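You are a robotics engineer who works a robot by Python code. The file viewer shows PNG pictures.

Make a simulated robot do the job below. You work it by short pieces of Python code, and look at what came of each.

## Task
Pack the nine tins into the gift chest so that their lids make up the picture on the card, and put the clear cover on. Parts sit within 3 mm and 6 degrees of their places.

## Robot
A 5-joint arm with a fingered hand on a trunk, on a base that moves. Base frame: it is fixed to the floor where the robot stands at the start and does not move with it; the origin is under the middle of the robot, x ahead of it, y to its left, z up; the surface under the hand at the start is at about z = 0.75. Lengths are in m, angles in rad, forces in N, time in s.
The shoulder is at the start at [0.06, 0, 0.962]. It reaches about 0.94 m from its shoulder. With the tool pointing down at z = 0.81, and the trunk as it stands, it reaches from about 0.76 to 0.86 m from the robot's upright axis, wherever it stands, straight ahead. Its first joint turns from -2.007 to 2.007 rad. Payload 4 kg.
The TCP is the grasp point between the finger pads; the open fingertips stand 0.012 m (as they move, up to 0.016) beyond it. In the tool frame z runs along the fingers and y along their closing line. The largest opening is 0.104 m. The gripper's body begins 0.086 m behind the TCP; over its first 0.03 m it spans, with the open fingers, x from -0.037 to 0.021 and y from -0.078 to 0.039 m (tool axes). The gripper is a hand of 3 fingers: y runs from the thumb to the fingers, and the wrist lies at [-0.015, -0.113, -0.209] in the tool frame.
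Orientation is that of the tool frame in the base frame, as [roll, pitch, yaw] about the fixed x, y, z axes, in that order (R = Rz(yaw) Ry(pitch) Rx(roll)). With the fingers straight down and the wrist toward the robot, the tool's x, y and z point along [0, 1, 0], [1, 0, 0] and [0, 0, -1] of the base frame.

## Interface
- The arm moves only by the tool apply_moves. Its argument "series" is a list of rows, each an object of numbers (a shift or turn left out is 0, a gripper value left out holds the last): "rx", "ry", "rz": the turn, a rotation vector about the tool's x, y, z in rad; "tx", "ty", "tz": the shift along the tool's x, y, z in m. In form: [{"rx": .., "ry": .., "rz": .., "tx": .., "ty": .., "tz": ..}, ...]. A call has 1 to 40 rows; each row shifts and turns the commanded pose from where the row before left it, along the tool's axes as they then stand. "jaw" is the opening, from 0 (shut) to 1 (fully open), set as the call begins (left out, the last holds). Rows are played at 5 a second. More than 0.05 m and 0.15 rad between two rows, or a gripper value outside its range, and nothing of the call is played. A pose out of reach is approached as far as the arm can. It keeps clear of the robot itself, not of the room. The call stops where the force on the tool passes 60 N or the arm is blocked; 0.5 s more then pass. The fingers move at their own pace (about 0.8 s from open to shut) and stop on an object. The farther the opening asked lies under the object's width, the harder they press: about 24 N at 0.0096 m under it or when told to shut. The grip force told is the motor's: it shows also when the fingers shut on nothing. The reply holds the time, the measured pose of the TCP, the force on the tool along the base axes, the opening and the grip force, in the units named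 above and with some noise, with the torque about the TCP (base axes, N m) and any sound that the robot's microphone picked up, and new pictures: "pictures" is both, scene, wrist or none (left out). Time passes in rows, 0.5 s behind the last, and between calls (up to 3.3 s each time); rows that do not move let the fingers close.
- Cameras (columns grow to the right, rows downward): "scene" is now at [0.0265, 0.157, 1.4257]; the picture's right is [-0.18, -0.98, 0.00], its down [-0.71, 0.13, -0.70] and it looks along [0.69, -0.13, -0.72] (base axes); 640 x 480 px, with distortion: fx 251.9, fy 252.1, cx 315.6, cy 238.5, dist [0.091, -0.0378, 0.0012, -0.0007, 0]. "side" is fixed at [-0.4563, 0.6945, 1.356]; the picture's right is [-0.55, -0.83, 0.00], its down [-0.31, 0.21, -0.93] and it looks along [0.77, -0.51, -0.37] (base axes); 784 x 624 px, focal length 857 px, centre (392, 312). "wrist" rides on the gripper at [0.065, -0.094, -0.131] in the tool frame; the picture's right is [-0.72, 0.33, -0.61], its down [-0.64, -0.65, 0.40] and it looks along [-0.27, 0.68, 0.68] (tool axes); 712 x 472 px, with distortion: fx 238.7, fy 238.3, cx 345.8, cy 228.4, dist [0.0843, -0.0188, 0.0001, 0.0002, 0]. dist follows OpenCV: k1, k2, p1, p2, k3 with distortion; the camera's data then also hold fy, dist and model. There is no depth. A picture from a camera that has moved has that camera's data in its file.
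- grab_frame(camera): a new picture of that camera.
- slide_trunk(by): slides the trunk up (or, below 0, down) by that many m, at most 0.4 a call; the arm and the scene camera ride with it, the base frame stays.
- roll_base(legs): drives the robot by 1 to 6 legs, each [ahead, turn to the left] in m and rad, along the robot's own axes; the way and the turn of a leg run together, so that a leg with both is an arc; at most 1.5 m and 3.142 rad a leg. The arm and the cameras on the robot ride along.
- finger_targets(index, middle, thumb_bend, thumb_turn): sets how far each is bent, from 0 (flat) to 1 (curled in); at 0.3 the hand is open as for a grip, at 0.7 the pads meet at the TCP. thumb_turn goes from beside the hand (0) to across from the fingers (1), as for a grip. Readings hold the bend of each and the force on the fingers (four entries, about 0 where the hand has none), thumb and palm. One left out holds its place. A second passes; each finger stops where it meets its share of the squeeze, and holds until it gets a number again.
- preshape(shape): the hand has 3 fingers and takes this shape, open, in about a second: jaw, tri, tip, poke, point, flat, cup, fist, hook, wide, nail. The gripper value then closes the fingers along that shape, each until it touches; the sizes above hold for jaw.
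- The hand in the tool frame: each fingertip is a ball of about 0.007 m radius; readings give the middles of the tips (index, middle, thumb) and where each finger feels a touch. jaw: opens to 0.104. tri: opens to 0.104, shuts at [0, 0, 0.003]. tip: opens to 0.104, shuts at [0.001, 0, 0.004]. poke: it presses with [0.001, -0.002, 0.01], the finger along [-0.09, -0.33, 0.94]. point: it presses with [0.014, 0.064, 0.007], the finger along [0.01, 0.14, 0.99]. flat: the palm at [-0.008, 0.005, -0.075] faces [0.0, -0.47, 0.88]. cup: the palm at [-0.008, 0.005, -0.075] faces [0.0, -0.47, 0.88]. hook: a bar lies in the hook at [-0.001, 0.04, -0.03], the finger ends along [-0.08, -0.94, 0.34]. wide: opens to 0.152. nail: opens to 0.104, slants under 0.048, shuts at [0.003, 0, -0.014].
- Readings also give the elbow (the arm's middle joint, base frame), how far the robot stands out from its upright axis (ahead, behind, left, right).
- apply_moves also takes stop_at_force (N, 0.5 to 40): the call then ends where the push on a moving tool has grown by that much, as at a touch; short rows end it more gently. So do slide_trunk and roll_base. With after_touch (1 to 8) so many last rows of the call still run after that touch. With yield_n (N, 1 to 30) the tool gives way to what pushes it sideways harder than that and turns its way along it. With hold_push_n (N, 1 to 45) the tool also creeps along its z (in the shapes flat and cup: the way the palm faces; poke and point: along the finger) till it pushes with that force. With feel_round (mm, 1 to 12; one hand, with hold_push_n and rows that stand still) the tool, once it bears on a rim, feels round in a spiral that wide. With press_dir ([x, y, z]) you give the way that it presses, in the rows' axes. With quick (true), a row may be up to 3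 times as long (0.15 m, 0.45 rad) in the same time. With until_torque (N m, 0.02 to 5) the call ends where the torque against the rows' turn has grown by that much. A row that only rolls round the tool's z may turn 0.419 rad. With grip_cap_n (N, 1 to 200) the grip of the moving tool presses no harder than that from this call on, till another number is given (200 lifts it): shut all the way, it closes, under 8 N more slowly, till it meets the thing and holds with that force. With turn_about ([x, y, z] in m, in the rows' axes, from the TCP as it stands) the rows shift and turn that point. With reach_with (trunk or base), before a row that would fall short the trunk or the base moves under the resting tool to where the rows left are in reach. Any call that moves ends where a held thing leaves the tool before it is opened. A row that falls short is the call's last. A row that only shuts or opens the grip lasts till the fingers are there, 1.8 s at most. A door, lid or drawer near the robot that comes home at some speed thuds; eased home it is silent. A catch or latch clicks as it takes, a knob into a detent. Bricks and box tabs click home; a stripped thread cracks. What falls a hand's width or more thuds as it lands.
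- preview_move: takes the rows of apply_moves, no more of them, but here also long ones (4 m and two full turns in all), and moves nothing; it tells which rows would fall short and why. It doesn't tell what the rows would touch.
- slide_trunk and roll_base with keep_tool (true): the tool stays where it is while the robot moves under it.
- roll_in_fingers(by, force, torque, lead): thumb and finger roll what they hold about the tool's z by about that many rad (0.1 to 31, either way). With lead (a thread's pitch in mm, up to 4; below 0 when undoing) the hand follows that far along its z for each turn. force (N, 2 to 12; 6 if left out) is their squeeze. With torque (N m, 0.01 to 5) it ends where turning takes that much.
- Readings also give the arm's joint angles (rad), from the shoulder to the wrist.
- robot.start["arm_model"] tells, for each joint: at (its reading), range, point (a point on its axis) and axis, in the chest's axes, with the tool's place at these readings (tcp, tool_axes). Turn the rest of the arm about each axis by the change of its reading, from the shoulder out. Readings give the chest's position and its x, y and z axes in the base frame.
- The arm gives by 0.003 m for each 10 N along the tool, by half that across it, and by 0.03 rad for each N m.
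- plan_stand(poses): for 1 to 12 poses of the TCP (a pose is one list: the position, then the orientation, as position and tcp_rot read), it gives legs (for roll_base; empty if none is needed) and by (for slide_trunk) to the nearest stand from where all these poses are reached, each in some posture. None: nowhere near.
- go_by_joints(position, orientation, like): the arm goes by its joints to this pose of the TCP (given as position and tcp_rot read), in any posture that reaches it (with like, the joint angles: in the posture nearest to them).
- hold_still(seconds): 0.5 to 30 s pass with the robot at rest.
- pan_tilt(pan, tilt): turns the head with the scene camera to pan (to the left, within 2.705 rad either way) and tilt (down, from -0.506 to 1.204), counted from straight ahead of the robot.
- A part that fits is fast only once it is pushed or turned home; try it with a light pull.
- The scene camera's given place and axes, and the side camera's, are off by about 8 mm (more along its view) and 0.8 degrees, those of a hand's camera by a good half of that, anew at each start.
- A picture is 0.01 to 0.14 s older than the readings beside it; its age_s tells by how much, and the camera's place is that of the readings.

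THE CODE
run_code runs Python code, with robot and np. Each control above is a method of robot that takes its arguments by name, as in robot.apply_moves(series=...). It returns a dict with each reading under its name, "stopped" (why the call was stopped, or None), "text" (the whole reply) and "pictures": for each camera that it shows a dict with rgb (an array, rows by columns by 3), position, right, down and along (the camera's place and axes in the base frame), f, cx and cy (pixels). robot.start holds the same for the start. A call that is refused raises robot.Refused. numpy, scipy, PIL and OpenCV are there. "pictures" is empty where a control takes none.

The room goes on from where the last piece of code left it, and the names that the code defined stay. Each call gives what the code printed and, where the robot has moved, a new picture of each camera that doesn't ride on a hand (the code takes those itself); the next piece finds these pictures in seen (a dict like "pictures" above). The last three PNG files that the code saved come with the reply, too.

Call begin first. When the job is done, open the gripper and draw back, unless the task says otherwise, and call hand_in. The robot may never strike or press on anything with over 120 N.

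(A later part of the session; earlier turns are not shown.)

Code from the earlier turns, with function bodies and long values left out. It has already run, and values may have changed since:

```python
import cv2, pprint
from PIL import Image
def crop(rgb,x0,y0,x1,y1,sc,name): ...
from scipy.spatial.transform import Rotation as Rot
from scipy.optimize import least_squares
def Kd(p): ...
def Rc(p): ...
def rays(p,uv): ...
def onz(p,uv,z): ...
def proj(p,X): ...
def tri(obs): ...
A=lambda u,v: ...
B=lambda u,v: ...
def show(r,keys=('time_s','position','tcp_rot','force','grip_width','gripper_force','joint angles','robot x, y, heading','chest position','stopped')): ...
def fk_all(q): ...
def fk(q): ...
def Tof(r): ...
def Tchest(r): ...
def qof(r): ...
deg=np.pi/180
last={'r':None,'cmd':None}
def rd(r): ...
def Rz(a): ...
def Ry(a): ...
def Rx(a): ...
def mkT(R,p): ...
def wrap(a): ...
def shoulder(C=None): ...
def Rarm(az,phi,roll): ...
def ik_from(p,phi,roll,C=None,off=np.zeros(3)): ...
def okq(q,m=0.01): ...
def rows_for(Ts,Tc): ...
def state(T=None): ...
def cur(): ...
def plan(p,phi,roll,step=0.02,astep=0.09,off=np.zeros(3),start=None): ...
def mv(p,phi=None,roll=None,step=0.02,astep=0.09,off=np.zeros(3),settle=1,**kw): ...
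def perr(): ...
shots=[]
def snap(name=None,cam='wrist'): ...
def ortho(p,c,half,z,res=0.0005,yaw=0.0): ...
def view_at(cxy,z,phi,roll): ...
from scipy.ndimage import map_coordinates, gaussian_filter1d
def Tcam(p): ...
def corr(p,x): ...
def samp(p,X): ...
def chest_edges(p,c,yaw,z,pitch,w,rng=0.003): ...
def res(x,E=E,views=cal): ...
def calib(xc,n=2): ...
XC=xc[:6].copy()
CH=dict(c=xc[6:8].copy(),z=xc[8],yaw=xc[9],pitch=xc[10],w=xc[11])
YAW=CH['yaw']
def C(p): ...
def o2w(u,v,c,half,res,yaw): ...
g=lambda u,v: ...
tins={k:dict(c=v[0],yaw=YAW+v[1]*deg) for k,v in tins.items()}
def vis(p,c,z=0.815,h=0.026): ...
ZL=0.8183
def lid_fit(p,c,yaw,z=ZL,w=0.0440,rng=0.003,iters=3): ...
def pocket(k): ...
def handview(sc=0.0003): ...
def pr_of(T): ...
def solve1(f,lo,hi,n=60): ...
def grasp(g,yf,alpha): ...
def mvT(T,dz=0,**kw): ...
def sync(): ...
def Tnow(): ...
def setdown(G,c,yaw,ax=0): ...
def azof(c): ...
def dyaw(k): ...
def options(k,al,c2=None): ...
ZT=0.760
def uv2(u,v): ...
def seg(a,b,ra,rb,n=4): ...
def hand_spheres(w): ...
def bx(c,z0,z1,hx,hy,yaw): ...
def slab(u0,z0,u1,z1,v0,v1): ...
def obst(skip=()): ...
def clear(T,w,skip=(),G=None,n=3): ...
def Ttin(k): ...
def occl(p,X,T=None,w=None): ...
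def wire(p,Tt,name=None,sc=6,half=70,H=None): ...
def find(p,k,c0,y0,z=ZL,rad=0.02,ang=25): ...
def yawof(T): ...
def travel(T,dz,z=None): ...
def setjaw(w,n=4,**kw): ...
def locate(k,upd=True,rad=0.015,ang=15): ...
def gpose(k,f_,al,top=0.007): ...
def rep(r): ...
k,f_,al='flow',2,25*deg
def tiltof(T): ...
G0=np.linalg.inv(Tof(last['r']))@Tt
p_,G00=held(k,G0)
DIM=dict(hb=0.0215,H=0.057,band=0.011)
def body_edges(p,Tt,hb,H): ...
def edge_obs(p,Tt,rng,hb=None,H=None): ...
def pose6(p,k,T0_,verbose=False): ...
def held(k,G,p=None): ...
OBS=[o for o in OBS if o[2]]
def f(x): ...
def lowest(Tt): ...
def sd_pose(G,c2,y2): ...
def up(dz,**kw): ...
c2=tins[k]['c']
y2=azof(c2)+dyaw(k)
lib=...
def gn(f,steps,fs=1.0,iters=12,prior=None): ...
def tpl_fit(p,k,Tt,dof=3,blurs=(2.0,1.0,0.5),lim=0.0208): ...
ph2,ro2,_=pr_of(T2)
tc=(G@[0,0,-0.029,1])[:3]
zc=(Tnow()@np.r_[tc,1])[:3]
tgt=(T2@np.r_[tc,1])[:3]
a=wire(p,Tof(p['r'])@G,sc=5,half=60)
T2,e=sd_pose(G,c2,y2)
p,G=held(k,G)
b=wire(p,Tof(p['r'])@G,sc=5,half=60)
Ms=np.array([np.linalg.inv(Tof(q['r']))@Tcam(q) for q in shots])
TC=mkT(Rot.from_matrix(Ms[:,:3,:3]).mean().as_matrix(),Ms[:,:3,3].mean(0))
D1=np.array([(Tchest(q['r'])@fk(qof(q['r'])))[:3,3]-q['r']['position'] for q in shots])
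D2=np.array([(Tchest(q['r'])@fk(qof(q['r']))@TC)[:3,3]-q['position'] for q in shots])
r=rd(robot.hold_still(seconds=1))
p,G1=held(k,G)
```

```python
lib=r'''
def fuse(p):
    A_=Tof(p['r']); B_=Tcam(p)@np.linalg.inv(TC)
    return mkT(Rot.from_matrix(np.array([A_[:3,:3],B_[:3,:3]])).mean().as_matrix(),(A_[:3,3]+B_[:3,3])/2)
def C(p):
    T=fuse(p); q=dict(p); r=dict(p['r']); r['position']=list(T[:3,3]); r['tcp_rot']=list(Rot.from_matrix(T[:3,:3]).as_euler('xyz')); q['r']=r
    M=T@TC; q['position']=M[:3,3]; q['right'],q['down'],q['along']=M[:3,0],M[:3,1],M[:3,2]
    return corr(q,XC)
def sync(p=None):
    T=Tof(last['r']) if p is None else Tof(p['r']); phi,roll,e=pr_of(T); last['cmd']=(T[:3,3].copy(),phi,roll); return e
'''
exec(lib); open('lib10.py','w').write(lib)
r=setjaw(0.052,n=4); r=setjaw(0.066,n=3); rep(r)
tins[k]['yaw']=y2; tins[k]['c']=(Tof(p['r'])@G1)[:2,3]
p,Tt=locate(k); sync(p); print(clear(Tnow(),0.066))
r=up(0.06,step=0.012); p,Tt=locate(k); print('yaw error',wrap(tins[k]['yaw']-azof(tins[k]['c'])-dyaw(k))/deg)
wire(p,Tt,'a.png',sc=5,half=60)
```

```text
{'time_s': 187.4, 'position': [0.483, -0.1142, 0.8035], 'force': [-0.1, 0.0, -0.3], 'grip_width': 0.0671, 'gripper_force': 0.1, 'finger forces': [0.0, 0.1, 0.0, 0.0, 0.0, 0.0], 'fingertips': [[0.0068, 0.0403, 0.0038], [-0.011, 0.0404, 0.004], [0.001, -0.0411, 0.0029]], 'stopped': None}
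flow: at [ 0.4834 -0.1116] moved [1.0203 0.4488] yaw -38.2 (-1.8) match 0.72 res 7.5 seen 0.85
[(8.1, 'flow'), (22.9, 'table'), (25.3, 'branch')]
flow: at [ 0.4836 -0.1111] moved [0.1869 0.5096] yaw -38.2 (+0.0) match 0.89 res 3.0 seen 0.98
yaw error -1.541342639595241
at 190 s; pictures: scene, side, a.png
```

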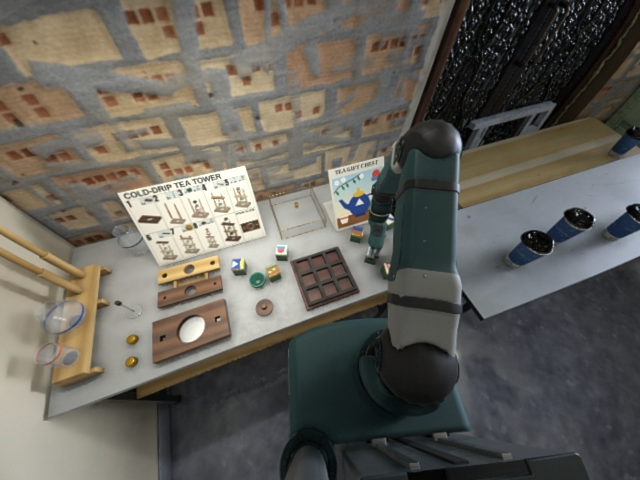

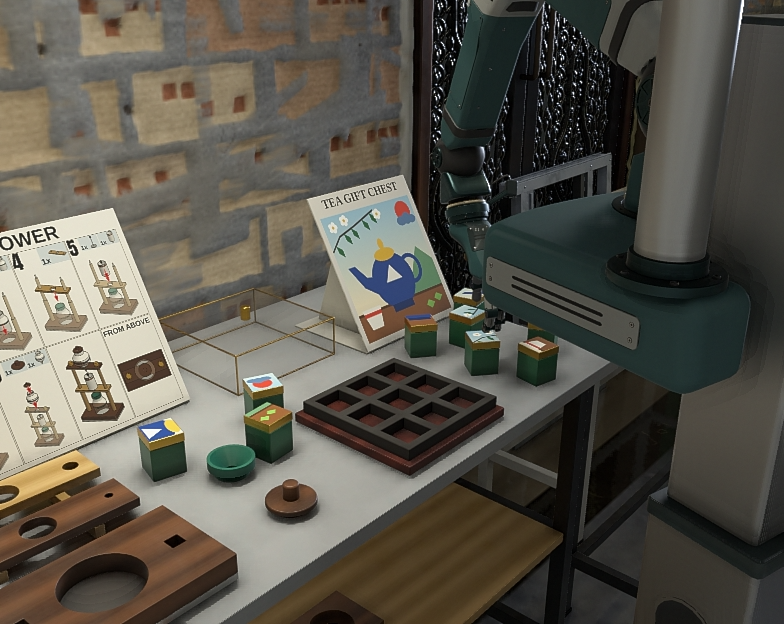

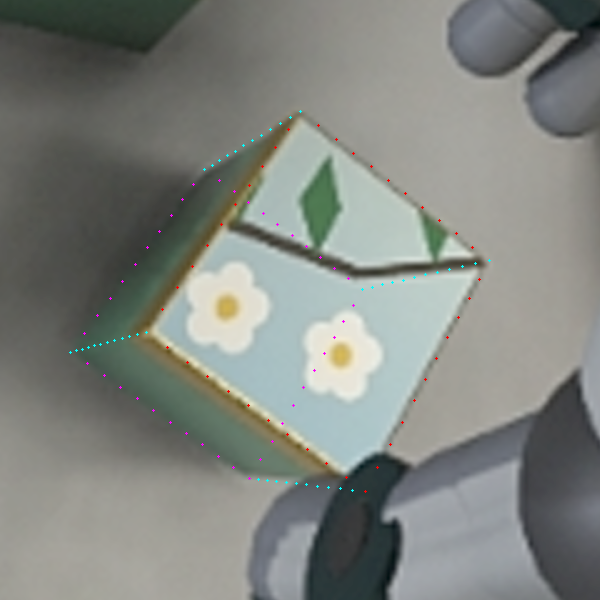

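```python
ZT=0.7603
def options(k,al,c2=None,tgt=None):
    t=tins[k]; c2=t['c'] if c2 is None else c2
    for f_ in range(4):
        T,th=gpose(k,f_,al)
        if T is None: continue
        phi,roll,_=pr_of(T); G=np.linalg.inv(T)@Ttin(k); y2=azof(c2)+(dyaw(k) if tgt is None else tgt)
        try: T2,e=sd_pose(G,c2,y2)
        except Exception: continue
        ph2,ro2,_=pr_of(T2)
        print(f"{k:7s} f{f_} th {th/deg:4.0f} phi {phi/deg:4.0f} roll {roll/deg:5.0f} {okq(ik_from(T[:3,3],phi,roll)[0])} {clear(T,0.064,skip=(k,'table'),n=1)} -> tilt {e/deg:5.1f} phi {ph2/deg:4.0f} roll {ro2/deg:5.0f} {okq(ik_from(T2[:3,3],ph2,ro2)[0])} {clear(T2,0.064,skip=(k,'table'),G=G,n=1)}")
for k in tins:
    if k!='flow': options(k,15*deg)
```

```text
foot    f0 th    5 phi  158 roll    13 True [(31.3, 'card')] -> tilt  -5.7 phi  158 roll    -2 True [(26.4, 'card')]
foot    f2 th    7 phi  203 roll  -162 True [(40.4, 'flow')] -> tilt   7.2 phi  202 roll   179 False [(20.0, 'flow')]
spout   f0 th  -23 phi  148 roll   -49 True [(17.9, 'card')] -> tilt  25.2 phi  158 roll     5 True [(27.8, 'branch')]
spout   f1 th   26 phi  213 roll  -128 False [(-1.7, 'branch')] -> tilt -30.1 phi  205 roll   -65 False [(-18.4, 'card')]
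spout   f2 th  -27 phi  214 roll   126 False [(34.0, 'card')] -> tilt -32.3 phi  203 roll  -166 False [(-10.2, 'branch')]
spout   f3 th   20 phi  151 roll    44 True [(9.5, 'branch')] -> tilt  24.3 phi  161 roll   101 True [(27.8, 'branch')]
branch  f0 th  -17 phi  207 roll   141 True [(30.9, 'flow')] -> tilt  15.5 phi  158 roll    -4 True [(-5.1, 'spout')]
branch  f1 th   31 phi  143 roll    58 True [(3.3, 'spout')] -> tilt -27.7 phi  208 roll   -72 False [(-19.7, 'foot')]
branch  f2 th  -15 phi  153 roll   -36 True [(29.4, 'foot')] -> tilt -15.9 phi  202 roll  -178 False [(14.2, 'flow')]
branch  f3 th   44 phi  229 roll  -111 False [(-10.2, 'card')] -> tilt  23.6 phi  139 roll   101 True [(-4.1, 'handle')]
cup     f1 th  -13 phi  205 roll   148 True [(33.0, 'flow')] -> tilt -18.8 phi  167 roll   -78 True [(-7.1, 'flow')]
cup     f2 th   37 phi  137 roll    64 True [(33.4, 'handle')] -> tilt  33.9 phi  202 roll  -171 True [(34.1, 'handle')]
cup     f3 th  -12 phi  155 roll   -29 True [(8.2, 'flow')] -> tilt  22.2 phi  191 roll    87 True [(38.2, 'flow')]
handle  f1 th    8 phi  157 roll    22 True [(32.2, 'cup')] -> tilt -21.7 phi  188 roll   -91 True [(17.3, 'flow')]
handle  f3 th   12 phi  205 roll  -151 True [(10.6, 'cup')] -> tilt  19.1 phi  169 roll    77 True [(48.1, 'cup')]
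pot     f0 th  -26 phi  214 roll   127 False [(12.9, 'funnel')] -> tilt  24.5 phi  158 roll    -5 True [(23.2, 'funnel')]
pot     f1 th   21 phi  150 roll    45 True [(29.2, 'funnel')] -> tilt -24.8 phi  199 roll   -78 False [(-11.8, 'planks')]
pot     f2 th  -22 phi  149 roll   -48 True [(6.7, 'planks')] -> tilt -23.3 phi  202 roll  -178 False [(6.3, 'funnel')]
pot     f3 th   27 phi  214 roll  -126 False [(13.3, 'funnel')] -> tilt  21.3 phi  155 roll    94 True [(23.2, 'funnel')]
sun     f0 th   19 phi  209 roll  -137 True [(-9.0, 'leaf')] -> tilt -22.2 phi  158 roll    -9 True [(10.7, 'leaf')]
sun     f1 th  -41 phi  225 roll   114 False [(12.7, 'chest')] -> tilt -29.7 phi  143 roll  -111 True [(-18.5, 'leaf')]
sun     f2 th   14 phi  154 roll    34 True [(14.3, 'cover')] -> tilt  18.5 phi  202 roll   169 True [(6.3, 'chest')]
sun     f3 th  -31 phi  142 roll   -58 True [(23.8, 'chest')] -> tilt  34.7 phi  210 roll    58 True [(-11.9, 'cover')]
leaf    f0 th    5 phi  157 roll    14 True [(11.4, 'sun')] -> tilt -10.3 phi  157 roll   -13 True [(-0.5, 'funnel')]
leaf    f2 th    8 phi  203 roll  -160 True [(28.0, 'funnel')] -> tilt  13.3 phi  203 roll   165 True [(7.7, 'funnel')]
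at 190 s; pictures: none, as the robot has not moved
```

```python
lib=r'''
IM=[]
def flush(name='a.png'):
    global IM
    if IM:
        L=[cv2.resize(i,(450,450),interpolation=cv2.INTER_AREA) for i in IM]; n=min(3,len(L)); L+=[L[0]*0]*((-len(L))%n)
        Image.fromarray(np.vstack([np.hstack(L[i:i+n]) for i in range(0,len(L),n)])).save(name)
    IM=[]
def pick(k,f_,al,wo=0.064,cap=6,top=0.007,minclear=4):
    T,th=gpose(k,f_,al,top); cl=clear(T,wo,skip=(k,'table')); print('pick',k,'theta',round(th/deg,1),cl); assert cl[0][0]>minclear
    setjaw(wo,n=3); r=travel(T,0.06); assert not r['stopped']
    p,Tt=locate(k); sync(p); T,th=gpose(k,f_,al,top)
    mvT(T,dz=0.04,settle=0); r=mvT(T,step=0.006,stop_at_force=4); assert not r['stopped']
    p,Tt=locate(k); sync(p); T,th=gpose(k,f_,al,top)
    if np.linalg.norm(T[:3,3]-Tof(p['r'])[:3,3])>0.0008:
        mvT(T); p,Tt=locate(k); sync(p)
    G0=np.linalg.inv(Tof(p['r']))@Tt; IM.append(wire(p,Tt,sc=5,half=60))
    setjaw(0.053,n=3); r=setjaw(0.0,n=6,grip_cap_n=cap); print('grip',r['grip_width'],r['finger forces'])
    assert 0.036<r['grip_width']<0.052
    r=up(0.01,step=0.004); p,G=held(k,G0); IM.append(wire(p,Tof(p['r'])@G,sc=5,half=60))
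    return G0,G
def carry(k,G,T2,zb=0.845):
    "lift till the tin's foot is at zb, turn and go over pose T2"
    tc=(G@[0,0,-0.029,1])[:3]; z=zb+0.038; a=(Tnow()@np.r_[tc,1])[:3]
    if a[2]<z: r=up(z-a[2],step=0.015,settle=0); assert not r['stopped']
    ph2,ro2,_=pr_of(T2); tgt=(T2@np.r_[tc,1])[:3]
    Tc,Ts,_=plan([tgt[0],tgt[1],z],ph2,ro2,off=tc,astep=0.1); cl=min(clear(T_,0.045,skip=(k,),G=G,n=1)[0] for T_ in Ts); print('way',cl); assert cl[0]>8
    r=mv([tgt[0],tgt[1],z],ph2,ro2,off=tc,astep=0.1); assert not r['stopped'] and r['grip_width']>0.035
    p,G=held(k,G); sync(p); IM.append(wire(p,Tof(p['r'])@G,sc=5,half=60)); return G
def put(k,G,c2,y2,wo=0.066):
    T2,e=sd_pose(G,c2,y2); cl=clear(T2,wo,skip=(k,'table'),G=G); print('put tilt',round(e/deg,1),np.round(np.array(pr_of(T2))/deg),cl); assert cl[0][0]>4 and abs(e)<24*deg
    r=mvT(T2,dz=0.006,step=0.012); assert not r['stopped']
    r=up(-0.009,step=0.001,stop_at_force=1.5); print('touch at',r['position'][2]-T2[2,3],r['stopped'] is not None)
    setjaw(0.049,n=3); setjaw(0.055,n=3); setjaw(wo,n=4)
    tins[k]['c']=np.array(c2); tins[k]['yaw']=y2
    p,Tt=locate(k,rad=0.02,ang=18); sync(p); IM.append(wire(p,Tt,sc=5,half=60)); print(clear(Tnow(),wo))
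def leave(k):
    r=up(0.06,step=0.008,stop_at_force=4); assert not r['stopped']
    p,Tt=locate(k); sync(p); IM.append(wire(p,Tt,sc=5,half=60)); print('yaw error',round(wrap(tins[k]['yaw']-azof(tins[k]['c'])-dyaw(k))/deg,1))
'''
exec(lib); open('lib11.py','w').write(lib)
k='foot'; G0,G=pick(k,0,15*deg)
c2=tins[k]['c'].copy(); y2=azof(c2)+dyaw(k); T2,e=sd_pose(G,c2,y2); print(e/deg,clear(T2,0.066,skip=(k,'table'),G=G))
flush()
```

```text
pick foot theta 4.8 [(31.3, 'card'), (42.1, 'branch'), (52.6, 'flow')]
foot: at [ 0.5901 -0.0705] moved [-0.7275 -0.3482] yaw -36.1 (+0.3) match 0.89 res 2.2 seen 0.98
foot: at [ 0.5914 -0.0697] moved [1.2744 0.8428] yaw -36.4 (-0.3) match 0.73 res 4.5 seen 0.88
foot: at [ 0.5906 -0.0695] moved [-0.7561  0.2209] yaw -36.4 (+0.0) match 0.70 res 5.2 seen 0.87
grip 0.0434 [3.3, 2.2, 0.0, 0.0, 5.1, 0.1]
held foot: lid at [ 0.6031 -0.0777  0.7935] tilt [12.9 -5.6] yaw -36.9; in grip moved [ 14.9  -3.6 -35.7] rot [-3.6 12.4 -0.6] edges 19 res 6.01 3.8
-10.165475165459865 [(37.5, 'card'), (38.4, 'branch'), (51.3, 'flow')]
at 210 s; pictures: scene, side, a.png
```

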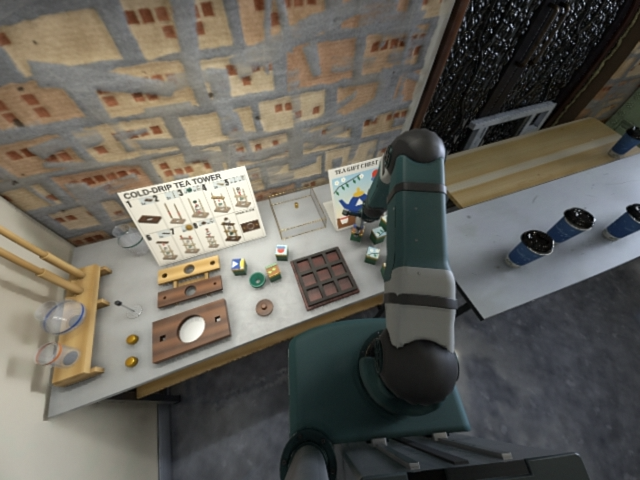

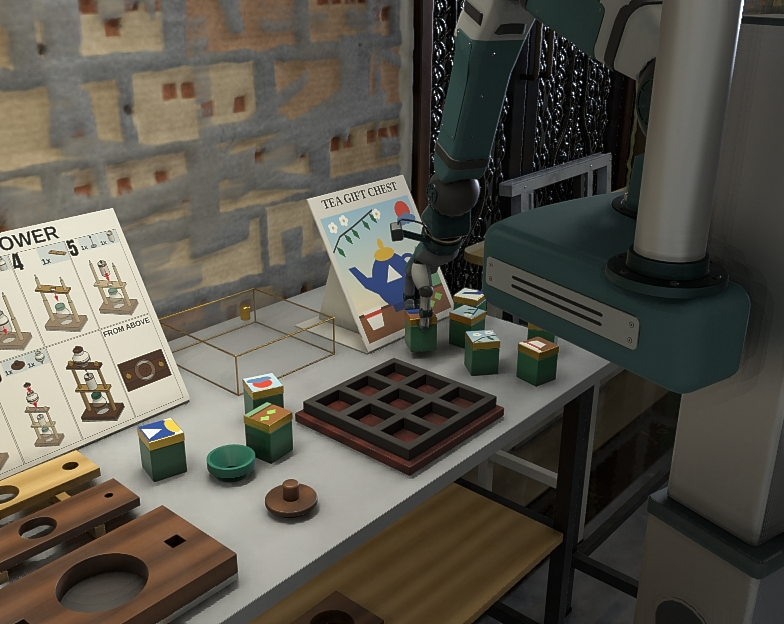

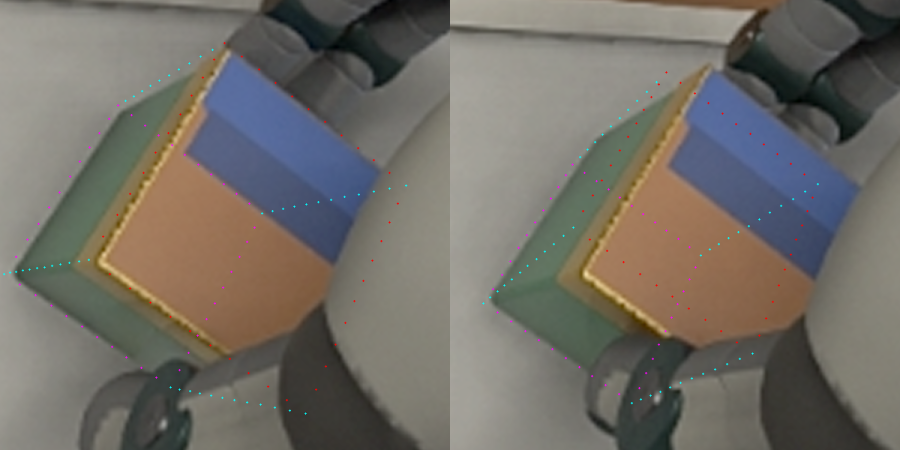

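```python
lib=r'''
def band_obs(p,Tt,rng,hl=0.0223):
    o=(np.linalg.inv(Tt)@np.r_[p['position'],1])[:3]; N=[np.array(n) for n in((1,0),(0,1),(-1,0),(0,-1))]; out=[]; im=p['rgb'].astype(np.float32); ts=np.arange(-rng-1,rng+1.01,0.2)
    for i,n in enumerate(N):
        t=N[(i+1)%4]
        if o[:2]@n<hl+0.02: continue
        L=np.array([np.r_[(n+t*s_)*hl,-DIM['band']] for s_ in np.linspace(-0.85,0.85,9)]); X=L@Tt[:3,:3].T+Tt[:3,3]; uv=proj(p,X); hid=occl(p,X)
        tt=proj(p,X+0.001*Tt[:3,:3]@np.r_[t,0])-uv; tt/=np.linalg.norm(tt,axis=1)[:,None]; nn=np.c_[-tt[:,1],tt[:,0]]
        nn*=np.sign(((proj(p,X-0.005*Tt[:3,2])-uv)*nn).sum(1))[:,None]
        for j in range(len(L)):
            if hid[j] or not(6<uv[j,0]<705 and 6<uv[j,1]<465): continue
            P_=uv[j]+ts[None,:,None]*nn[j]+np.array([-1.5,-.5,.5,1.5])[:,None,None]*tt[j]
            v=np.stack([map_coordinates(im[...,c],[P_[...,1],P_[...,0]],order=1) for c in range(3)],-1).mean(0)
            gr=(v[:,1]-v[:,0])/(v[:,1]+v[:,0]+10); g=gaussian_filter1d(gr,3,order=1)*5; m=np.argmax(g[5:-5])+5
            if g[m]>0.015 and 5<m<len(ts)-6 and gr[min(m+6,len(ts)-1)]>0: out.append((L[j],uv[j]+ts[m]*nn[j],nn[j]))
    return out
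def pose6(p,k,T0_,zs=0.0012):
    Tt,e,fr=tpl_fit(p,k,T0_,dof=3,blurs=(2.5,1.2))
    if np.linalg.norm((np.linalg.inv(T0_)@Tt)[:3,3])>0.008: Tt=T0_
    g=np.arange(-0.0208,0.0209,0.0008); A_,B_=[a.ravel() for a in np.meshgrid(g,g,indexing='ij')]; L=np.c_[A_,B_,0*A_]
    mmpx=np.linalg.norm(Tt[:3,3]-p['position'])/p['f']*1000
    D=lambda x: mkT(Rot.from_rotvec(x[3:]).as_matrix(),x[:3])
    for rng,bl in ((7,1.2),(4,0.8),(2.5,0.5)):
        tp=cv2.GaussianBlur(tins[k]['tpl'].astype(np.float32),(0,0),bl/0.25); im=cv2.GaussianBlur(p['rgb'].astype(np.float32),(0,0),np.hypot(bl,0.5)/mmpx)
        X=L@Tt[:3,:3].T+Tt[:3,3]; m=~occl(p,X)&(np.maximum(abs(A_),abs(B_))<0.0215-bl*0.0012)
        tv=np.stack([map_coordinates(tp[...,c],[(0.025-A_[m])/0.00025-.5,(0.025-B_[m])/0.00025-.5],order=1) for c in range(3)],-1)
        ob=[(o[0]*[DIM['hb'],DIM['hb'],-DIM['H']],o[1],o[2]) for o in edge_obs(p,Tt,rng)]+band_obs(p,Tt,min(rng,4))
        Le,ue,ne=[np.array([o[i] for o in ob]) for i in range(3)]
        def ph(Tq):
            uv=proj(p,L[m]@Tq[:3,:3].T+Tq[:3,3]); out=[]
            for c in range(3):
                v=map_coordinates(im[...,c],[uv[:,1],uv[:,0]],order=1,mode='nearest'); M=np.c_[v,np.ones(m.sum()),A_[m],B_[m]]
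                out.append(M@np.linalg.lstsq(M,tv[:,c],rcond=None)[0]-tv[:,c])
            return np.concatenate(out)
        def f(x):
            Tq=Tt@D(x); r_=ph(Tq); out=[r_/np.sqrt(np.sqrt(1+(r_/8)**2))/45]
            if len(ob): out.append(((proj(p,Le@Tq[:3,:3].T+Tq[:3,3])-ue)*ne).sum(1)/0.6)
            Dd=np.linalg.inv(T0_)@Tq; out.append(Rot.from_matrix(Dd[:3,:3]).as_rotvec()/0.15); out.append(np.tile([Dd[2,3]/zs/3],9))
            return np.concatenate(out)
        x,r_=gn(f,np.array([2e-4]*3+[0.006]*3)); Tt=Tt@D(x)
    return Tt,len(ob),float(np.mean(abs(r_[3*m.sum():-12]))) if len(ob) else 9,float(np.mean(abs(ph(Tt))))
'''
exec(lib); open('lib12.py','w').write(lib)
OB2=[(q,T_,band_obs(q,T_,3)) for q,T_,_ in OBS]; OB2=[o for o in OB2 if o[2]]
def f(x): return np.concatenate([((proj(q,(np.array([o[0] for o in ob])*[1,1,0]+[0,0,-x[0]])@T_[:3,:3].T+T_[:3,3])-[o[1] for o in ob])*[o[2] for o in ob]).sum(1) for q,T_,ob in OB2])
so=least_squares(f,[0.011],loss='soft_l1',f_scale=0.3,x_scale=0.001); print(len(OB2),so.x,np.median(abs(so.fun))); DIM['band']=so.x[0]
for q in shots[-3:]:
    p,G=held(k,G0,C(q)); IM.append(wire(p,Tof(p['r'])@G,sc=5,half=60))
flush()
```

```text
29 [0.0128] 0.18263810238022915
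held foot: lid at [ 0.5913 -0.0707  0.8174] tilt [  1.  -60.9] yaw -36.2; in grip moved [ 1.  -0.2 -1.6] rot [0.6 0.8 0.1] edges 36 res 0.21 4.3
held foot: lid at [ 0.5907 -0.071   0.8163] tilt [  1.  -55.3] yaw -36.2; in grip moved [ 0.7 -1.4 -2. ] rot [0.6 0.9 0.2] edges 36 res 0.25 5.0
held foot: lid at [ 0.5916 -0.0709  0.828 ] tilt [  3.4 -25.6] yaw -37.0; in grip moved [ 1.8 -1.4 -1.2] rot [ 0.2  3.4 -0.7] edges 32 res 0.22 4.2
at 210 s; pictures: a.png
```

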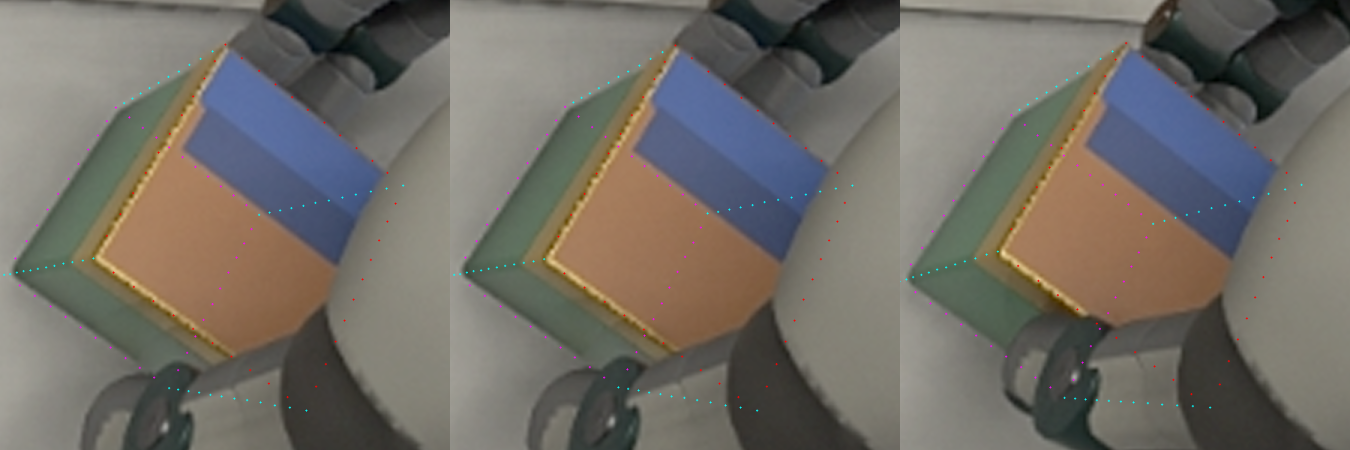

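```python
lib=r'''
BIAS={}
def setbias(k,p,G0):
    Tw=Tof(p['r']); Tt,n,e1,e=pose6(p,k,Tw@G0); BIAS[k]=np.linalg.inv(Tt)@Tw@G0
    print('bias',np.round(BIAS[k][:3,3]*1000,1),np.round(Rot.from_matrix(BIAS[k][:3,:3]).as_rotvec()/deg,1))
def held(k,G,p=None):
    p=C(snap()) if p is None else p; Tw=Tof(p['r']); T0_=Tw@G; B_=BIAS.get(k,np.eye(4))
    Tt,n,e1,e=pose6(p,k,Tw@last.get('Gref',G)@np.linalg.inv(B_)); Tt=Tt@B_; D=np.linalg.inv(T0_)@Tt
    print(f"held {k}: lid at {Tt[:3,3]} tilt {np.round(tiltof(Tt),1)} yaw {wrap(yawof(Tt)-YAW)/deg:.1f}; in grip moved {np.round(D[:3,3]*1000,1)} rot {np.round(Rot.from_matrix(D[:3,:3]).as_rotvec()/deg,1)} edges {n} res {e1:.2f} {e:.1f}")
    assert e1<0.8 and n>10, 'poor fit'
    return p,np.linalg.inv(Tw)@Tt
'''
exec(lib); open('lib13.py','w').write(lib)
src=open('lib11.py').read().replace("G0=np.linalg.inv(Tof(p['r']))@Tt; IM","G0=np.linalg.inv(Tof(p['r']))@Tt; setbias(k,p,G0); last['Gref']=G0; IM"); exec(src); open('lib11.py','w').write(src)
setbias(k,C(shots[-2]),G0); last['Gref']=G0
p,G=held(k,G0,C(shots[-1])); sync(p)
T2,e=sd_pose(G,c2,y2)
G=carry(k,G,T2,zb=0.775)
put(k,G,c2,y2); leave(k); flush()
```

```text
bias [-0.7  1.5  1.9] [-0.6 -0.9 -0.2]
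held foot: lid at [ 0.592  -0.0699  0.8287] tilt [  2.9 -17. ] yaw -37.1; in grip moved [ 1.7 -0.3 -0.5] rot [-0.3  2.9 -0.7] edges 32 res 0.30 4.2
way (34.6, 'branch')
held foot: lid at [ 0.5916 -0.0647  0.8404] tilt [ 5.3 82.5] yaw -20.0; in grip moved [-0.3 -0.7  0.5] rot [1.1 0.1 1.1] edges 33 res 0.37 4.4
put tilt -4.9 [155.  -2.   0.] [(26.6, 'card'), (37.9, 'branch'), (47.9, 'flow')]
STOPPED stopped in row 11: the force on the tool changed by as much as was asked; the commanded pose now lies on the row's line, as far along as the tool got
touch at -0.0005609237871081474 True
foot: at [ 0.5916 -0.0648] moved [0.9892 4.6269] yaw -22.8 (-1.9) match 0.73 res 4.8 seen 0.85
[(8.3, 'foot'), (25.2, 'card'), (27.1, 'table')]
foot: at [ 0.5903 -0.0647] moved [-1.2699  0.1698] yaw -22.1 (+0.7) match 0.93 res 2.2 seen 0.99
yaw error -1.7
at 224 s; pictures: scene, side, a.png
```

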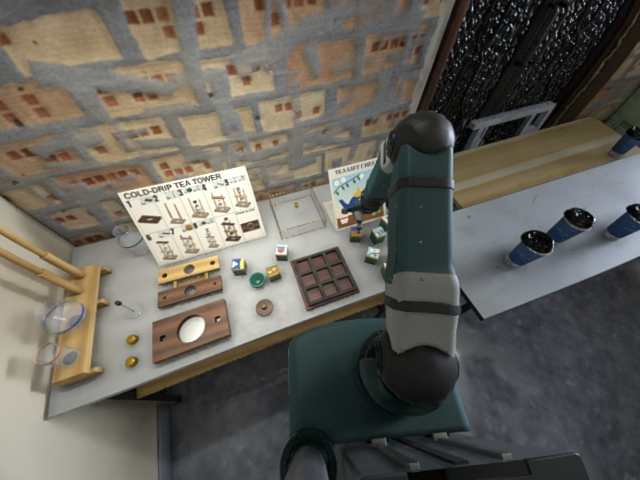

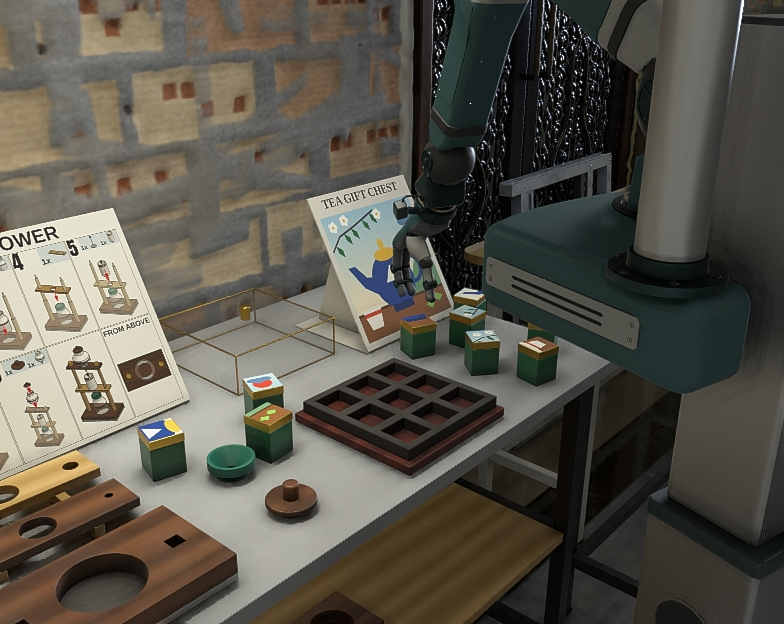

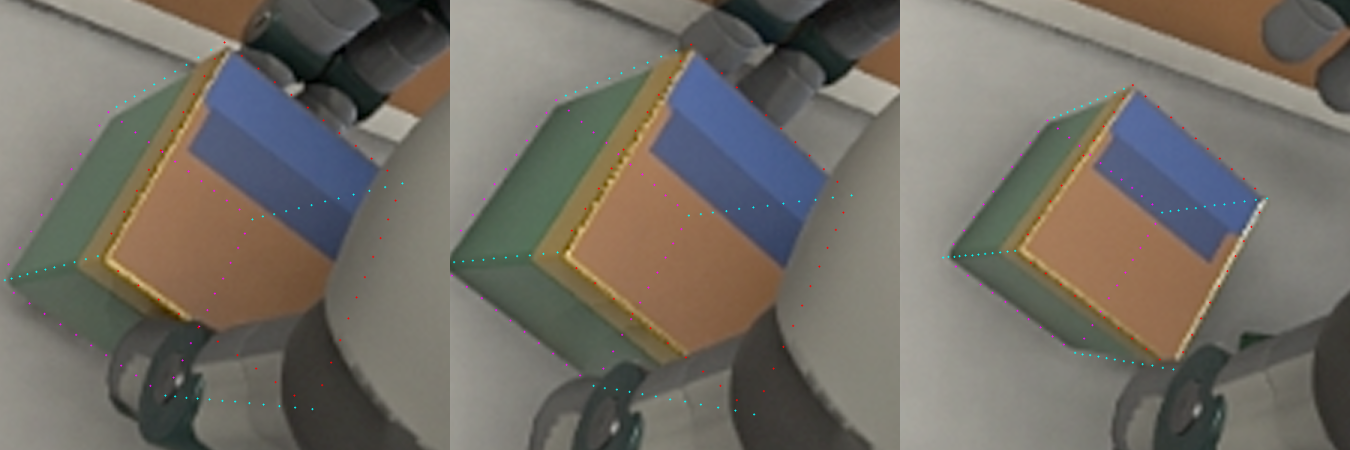

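```python
lib=r'''
def boxhit(o,X,B,h):
    Ri=B[:3,:3]; a=(o-B[:3,3])@Ri; b=(X-B[:3,3])@Ri; d=b-a; d=np.where(abs(d)<1e-9,1e-9,d)
    t1=(-h-a)/d; t2=(h-a)/d; tn=np.minimum(t1,t2).max(1); tf=np.maximum(t1,t2).min(1); return (tn<tf)&(tn<1)&(tf>0)
def chest_fit(p,Th=None,skip=()):
    c,yaw=CH['c'].copy(),CH['yaw']
    boxes=[bx(t['c'],ZT,t.get('z',ZL),0.0245,0.0245,t['yaw']) for k_,t in tins.items() if k_ not in skip]
    if Th is not None: boxes.append((Th@mkT(np.eye(3),[0,0,-0.029]),np.array([0.026,0.026,0.032])))
    for rng in (0.003,0.002):
        e=[]
        for a in chest_edges(p,c,yaw,CH['z'],CH['pitch'],CH['w'],rng=rng):
            X=onz(p,[a[4]],CH['z']); t=Rz(yaw)[:,1-a[2]]; X=np.r_[X,X+0.007*t,X-0.007*t]
            if occl(p,X).any() or any(boxhit(p['position'],X,B,h).any() for B,h in boxes): continue
            e.append(a)
        if len(e)<6 or min(sum(a[2]==i for a in e) for i in(0,1))<2: print('few chest edges',len(e)); return None
        X=onz(p,[a[4] for a in e],CH['z'])
        def f(x):
            L=(X[:,:2]-x[:2])@Rz(x[2])[:2,:2]
            return np.r_[[(L[m,a[2]]-(a[a[2]]*CH['pitch']+a[3]*(CH['w']/2+(0.0003 if a[5] else -0.0003))))/0.0004 for m,a in enumerate(e)],(x[2]-CH['yaw'])/0.004]
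        so=least_squares(f,np.r_[c,yaw],loss='cauchy',x_scale=[1e-3,1e-3,1e-2]); c,yaw=so.x[:2],so.x[2]
    print('chest seen off by',np.round((c-CH['c'])*1000,1),round((yaw-CH['yaw'])/deg,2),'edges',len(e),'res',round(np.median(abs(so.fun))*0.4,2))
    return c,yaw
def ins_pose(k,G,dc=np.zeros(2),zb=None,share=0.6):
    "tool pose with the tin's foot centred on the pocket at height zb"
    zb=CH['z'] if zb is None else zb; Gb=G@mkT(np.eye(3),[0,0,-DIM['H']]); c=np.r_[pocket(k)+dc,zb]
    y0=solve1(lambda y:pr_of(mkT(Rz(YAW+y),c)@np.linalg.inv(Gb))[2],-0.5,0.5)
    T,e=setdown(Gb,c,YAW+y0*(1-share),ax=YAW); return T,e,y0*(1-share)
def foot_err(k,Tt,dc=np.zeros(2)):
    b=(Tt@[0,0,-DIM['H'],1])[:3]; return np.r_[(b[:2]-pocket(k)-dc)@Rz(YAW)[:2,:2],b[2]-CH['z']]*1000
def over(k,G):
    T2,e,dy=ins_pose(k,G); print('insert tilt',round(e/deg,1),'yaw',round(dy/deg,1),np.round(np.array(pr_of(T2))/deg))
    G=carry(k,G,T2,zb=0.85); T2,e,dy=ins_pose(k,G); assert abs(e)<4.5*deg and abs(dy)<2.5*deg
    r=mvT(T2,dz=0.007,step=0.01,stop_at_force=4); assert not r['stopped']
    p,G=held(k,G); sync(p); Tt=Tof(p['r'])@G; cf=chest_fit(p,Tt,skip=(k,)); dc=np.zeros(2)
    if cf is not None:
        ij=(pocket(k)-CH['c'])@Rz(YAW)[:2,:2]; dc=cf[0]+Rz(cf[1])[:2,:2]@ij-pocket(k)
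    print('foot off',np.round(foot_err(k,Tt,dc),1)); IM.append(wire(p,Tt,sc=4,half=75))
    return G,dc
'''
exec(lib); open('lib14.py','w').write(lib)
G0,G=pick(k,0,8*deg)
G,dc=over(k,G); flush()
Image.fromarray(shots[-1]['rgb']).save('b.png')
```

```text
pick foot theta -0.6 [(31.8, 'card'), (48.4, 'flow'), (55.4, 'branch')]
foot: at [ 0.5909 -0.0651] moved [ 0.5699 -0.3918] yaw -21.9 (+0.2) match 0.93 res 2.2 seen 0.98
foot: at [ 0.5911 -0.066 ] moved [ 0.1587 -0.9181] yaw -22.2 (-0.3) match 0.75 res 4.1 seen 0.86
foot: at [ 0.5911 -0.066 ] moved [ 0.0279 -0.0117] yaw -22.2 (+0.0) match 0.75 res 4.1 seen 0.86
bias [-0.2  0.3  0.3] [-0.5 -0.5  0.2]
grip 0.0421 [3.6, 2.2, 0.0, 0.1, 5.6, 0.0]
held foot: lid at [ 0.5926 -0.0663  0.8281] tilt [  1.8 -10.5] yaw -22.0; in grip moved [ 1.4 -0.   0. ] rot [0.1 1.8 0.2] edges 35 res 0.26 3.7
insert tilt -0.6 yaw -0.9 [149.  -3.   0.]
Traceback (most recent call last):
  File "code29", line 43, in <module>
    G,dc=over(k,G); flush()
         ~~~~^^^^^
RuntimeError: out of range at 0.9285714285714286: [-0.163   0.6566  2.5991 -0.6489 -0.0488]
at 239 s; pictures: scene, side
```

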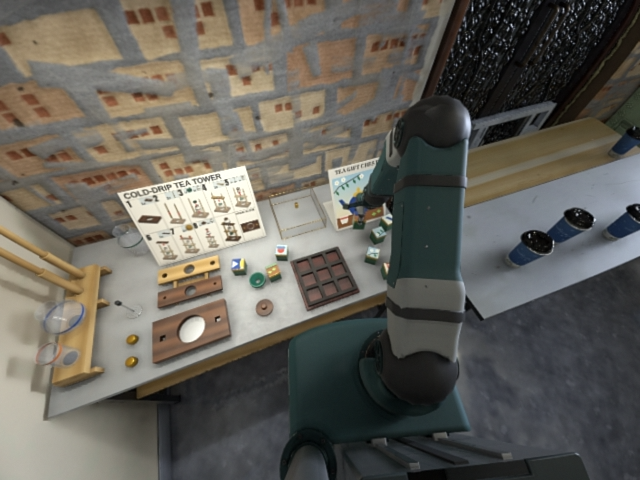

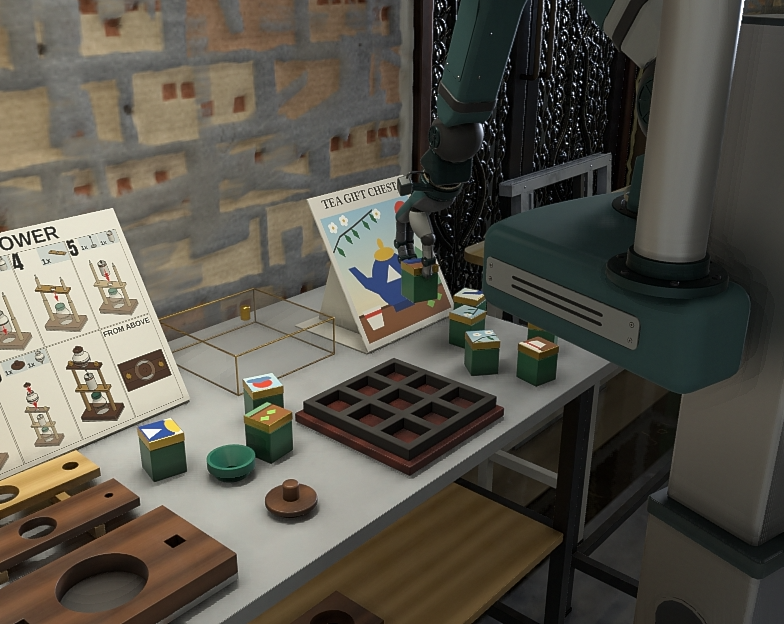

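```python
r=rd(robot.slide_trunk(by=0.07)); show(r); p,G=held(k,G); sync(p)
G,dc=over(k,G); flush()
Image.fromarray(shots[-1]['rgb']).save('b.png')
```

```text
time_s=240.0; position=[0.5919, -0.0636, 0.9768]; tcp_rot=[-3.0, 0.013, 1.449]; force=[-0.4, 1.4, -0.4]; grip_width=0.0421; gripper_force=5.6; joint angles=[0.145, 0.834, 0.0, 1.897, 0.0, -0.098, -0.026]; robot x, y, heading=[0.0026, -0.0038, -0.0]; chest position=[0.001, 0.0002, 1.3112]; stopped=None
held foot: lid at [ 0.591  -0.0663  0.9856] tilt [  1.5 -10.3] yaw -22.0; in grip moved [ 0.1 -0.1 -0.2] rot [ 0.  -0.3  0. ] edges 30 res 0.22 3.8
insert tilt -0.7 yaw -0.9 [149.  -3.  -0.]
way (65.3, 'chest')
held foot: lid at [0.3621 0.0719 0.9158] tilt [  1.1 -54.8] yaw -1.5; in grip moved [-0.3 -0.   0.1] rot [ 1.6  0.4 -0.5] edges 36 res 0.41 3.0
held foot: lid at [0.3604 0.0719 0.858 ] tilt [  0.7 -99.2] yaw 0.2; in grip moved [ 0.2 -0.2 -0.3] rot [0.4 0.  0.5] edges 34 res 0.38 3.0
chest seen off by [-0.1  0.3] -0.03 edges 28 res 0.2
foot off [0.1 1.5 6.5]
at 248 s; pictures: scene, side, a.png, b.png
```

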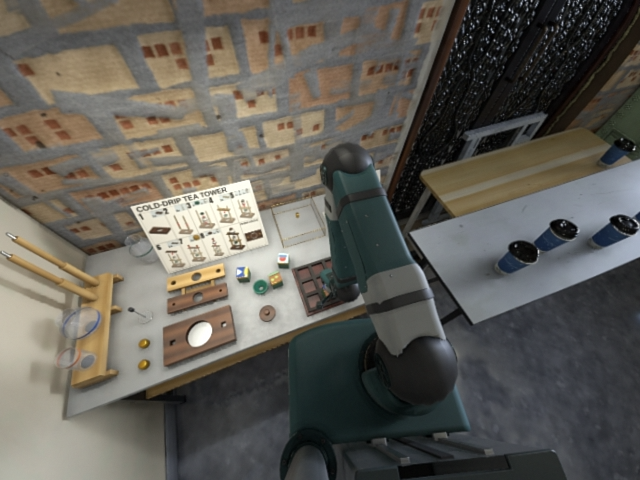

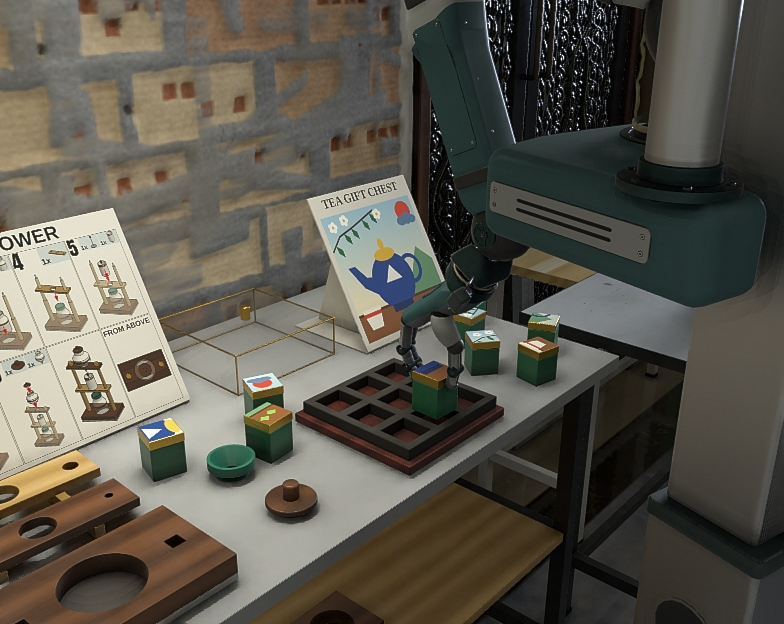

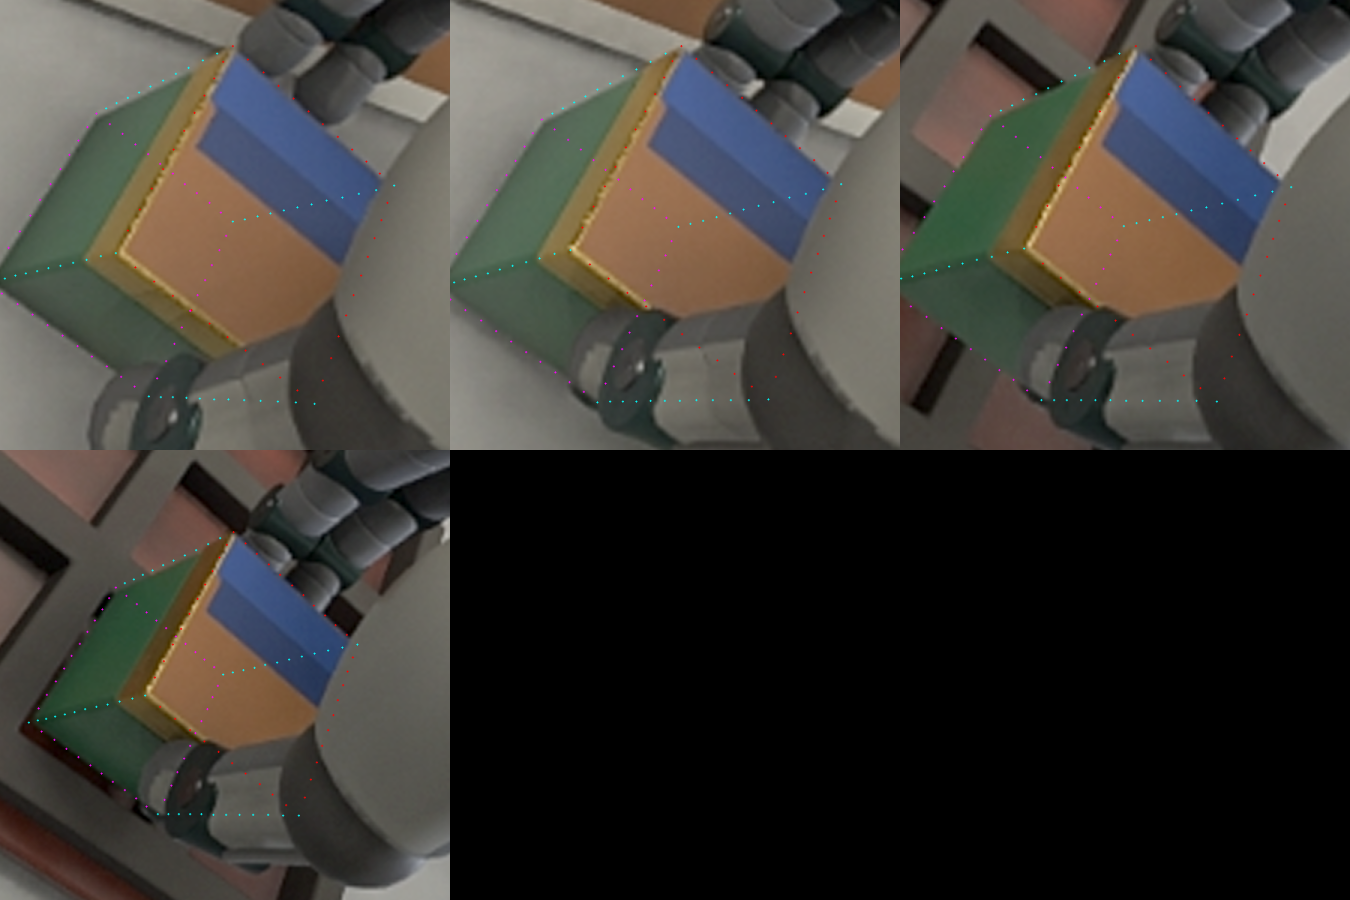

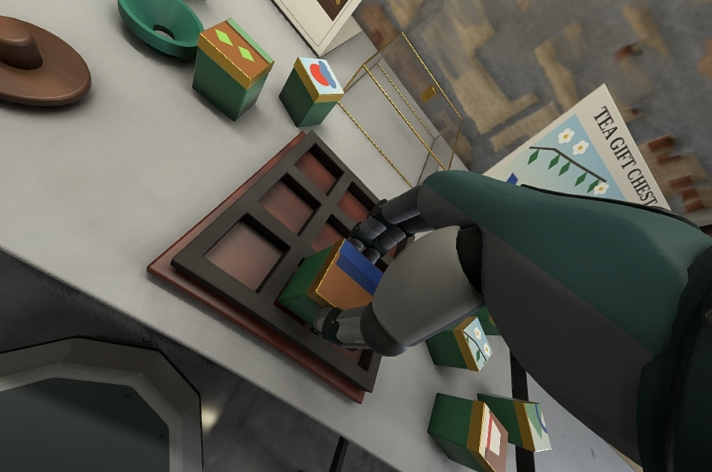

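```python
lib=r'''
def align(k,G,dc,zb=0.003,tol=0.6):
    for it in range(4):
        T2,e,dy=ins_pose(k,G,dc,zb=CH['z']+zb); r=mvT(T2,step=0.003); assert not r['stopped']
        p,G=held(k,G); sync(p); Tt=Tof(p['r'])@G; cf=chest_fit(p,Tt,skip=(k,))
        if cf is not None:
            ij=(pocket(k)-CH['c'])@Rz(YAW)[:2,:2]; dc=cf[0]+Rz(cf[1])[:2,:2]@ij-pocket(k)
        fe=foot_err(k,Tt,dc); print('foot off',np.round(fe,1))
        if np.abs(fe[:2]).max()<tol: break
    assert np.abs(fe[:2]).max()<1.2
    return G,dc,Tt
def lower(k,G,Tt,depth):
    zb=(Tt@[0,0,-DIM['H'],1])[2]; z0=last['cmd'][0][2]
    r=up(-(zb-CH['z']+depth),step=0.0015,stop_at_force=2.5); r=rd(robot.hold_still(seconds=0.5))
    print('foot depth',round((CH['z']-zb+z0-r['position'][2])*1000,1),r['mean force'],r['finger forces'])
    p,G=held(k,G); sync(p); Tt=Tof(p['r'])@G; print('foot',np.round(foot_err(k,Tt),1)); IM.append(wire(p,Tt,sc=4,half=75)); return G,Tt
'''
exec(lib); open('lib15.py','w').write(lib)
G,dc,Tt=align(k,G,dc)
G,Tt=lower(k,G,Tt,0.024); flush()
crop(robot.grab_frame(camera='side')['pictures']['side']['rgb'],330,320,520,480,5,'b.png')
```

```text
held foot: lid at [0.3612 0.0699 0.855 ] tilt [  0.2 -80.2] yaw 0.7; in grip moved [ 0.1 -0.1 -0.1] rot [-0.1  0.1  0. ] edges 35 res 0.40 3.1
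chest seen off by [ 0.3 -0.7] -0.04 edges 29 res 0.18
foot off [-0.1  0.   3.5]
STOPPED stopped in row 19: the force on the tool changed by as much as was asked; the commanded pose now lies on the row's line, as far along as the tool got
foot depth 18.5 [-0.12, 0.49, -0.73] [3.5, 2.6, 0.0, 0.1, 6.0, 0.0]
held foot: lid at [0.3626 0.0708 0.833 ] tilt [  4.3 146.4] yaw 1.4; in grip moved [ 0.3 -0.2 -0.1] rot [-3.4 -2.7  0.6] edges 33 res 0.78 3.8
foot [  4.5  -3.7 -18.3]
at 254 s; pictures: scene, side, a.png, b.png
```

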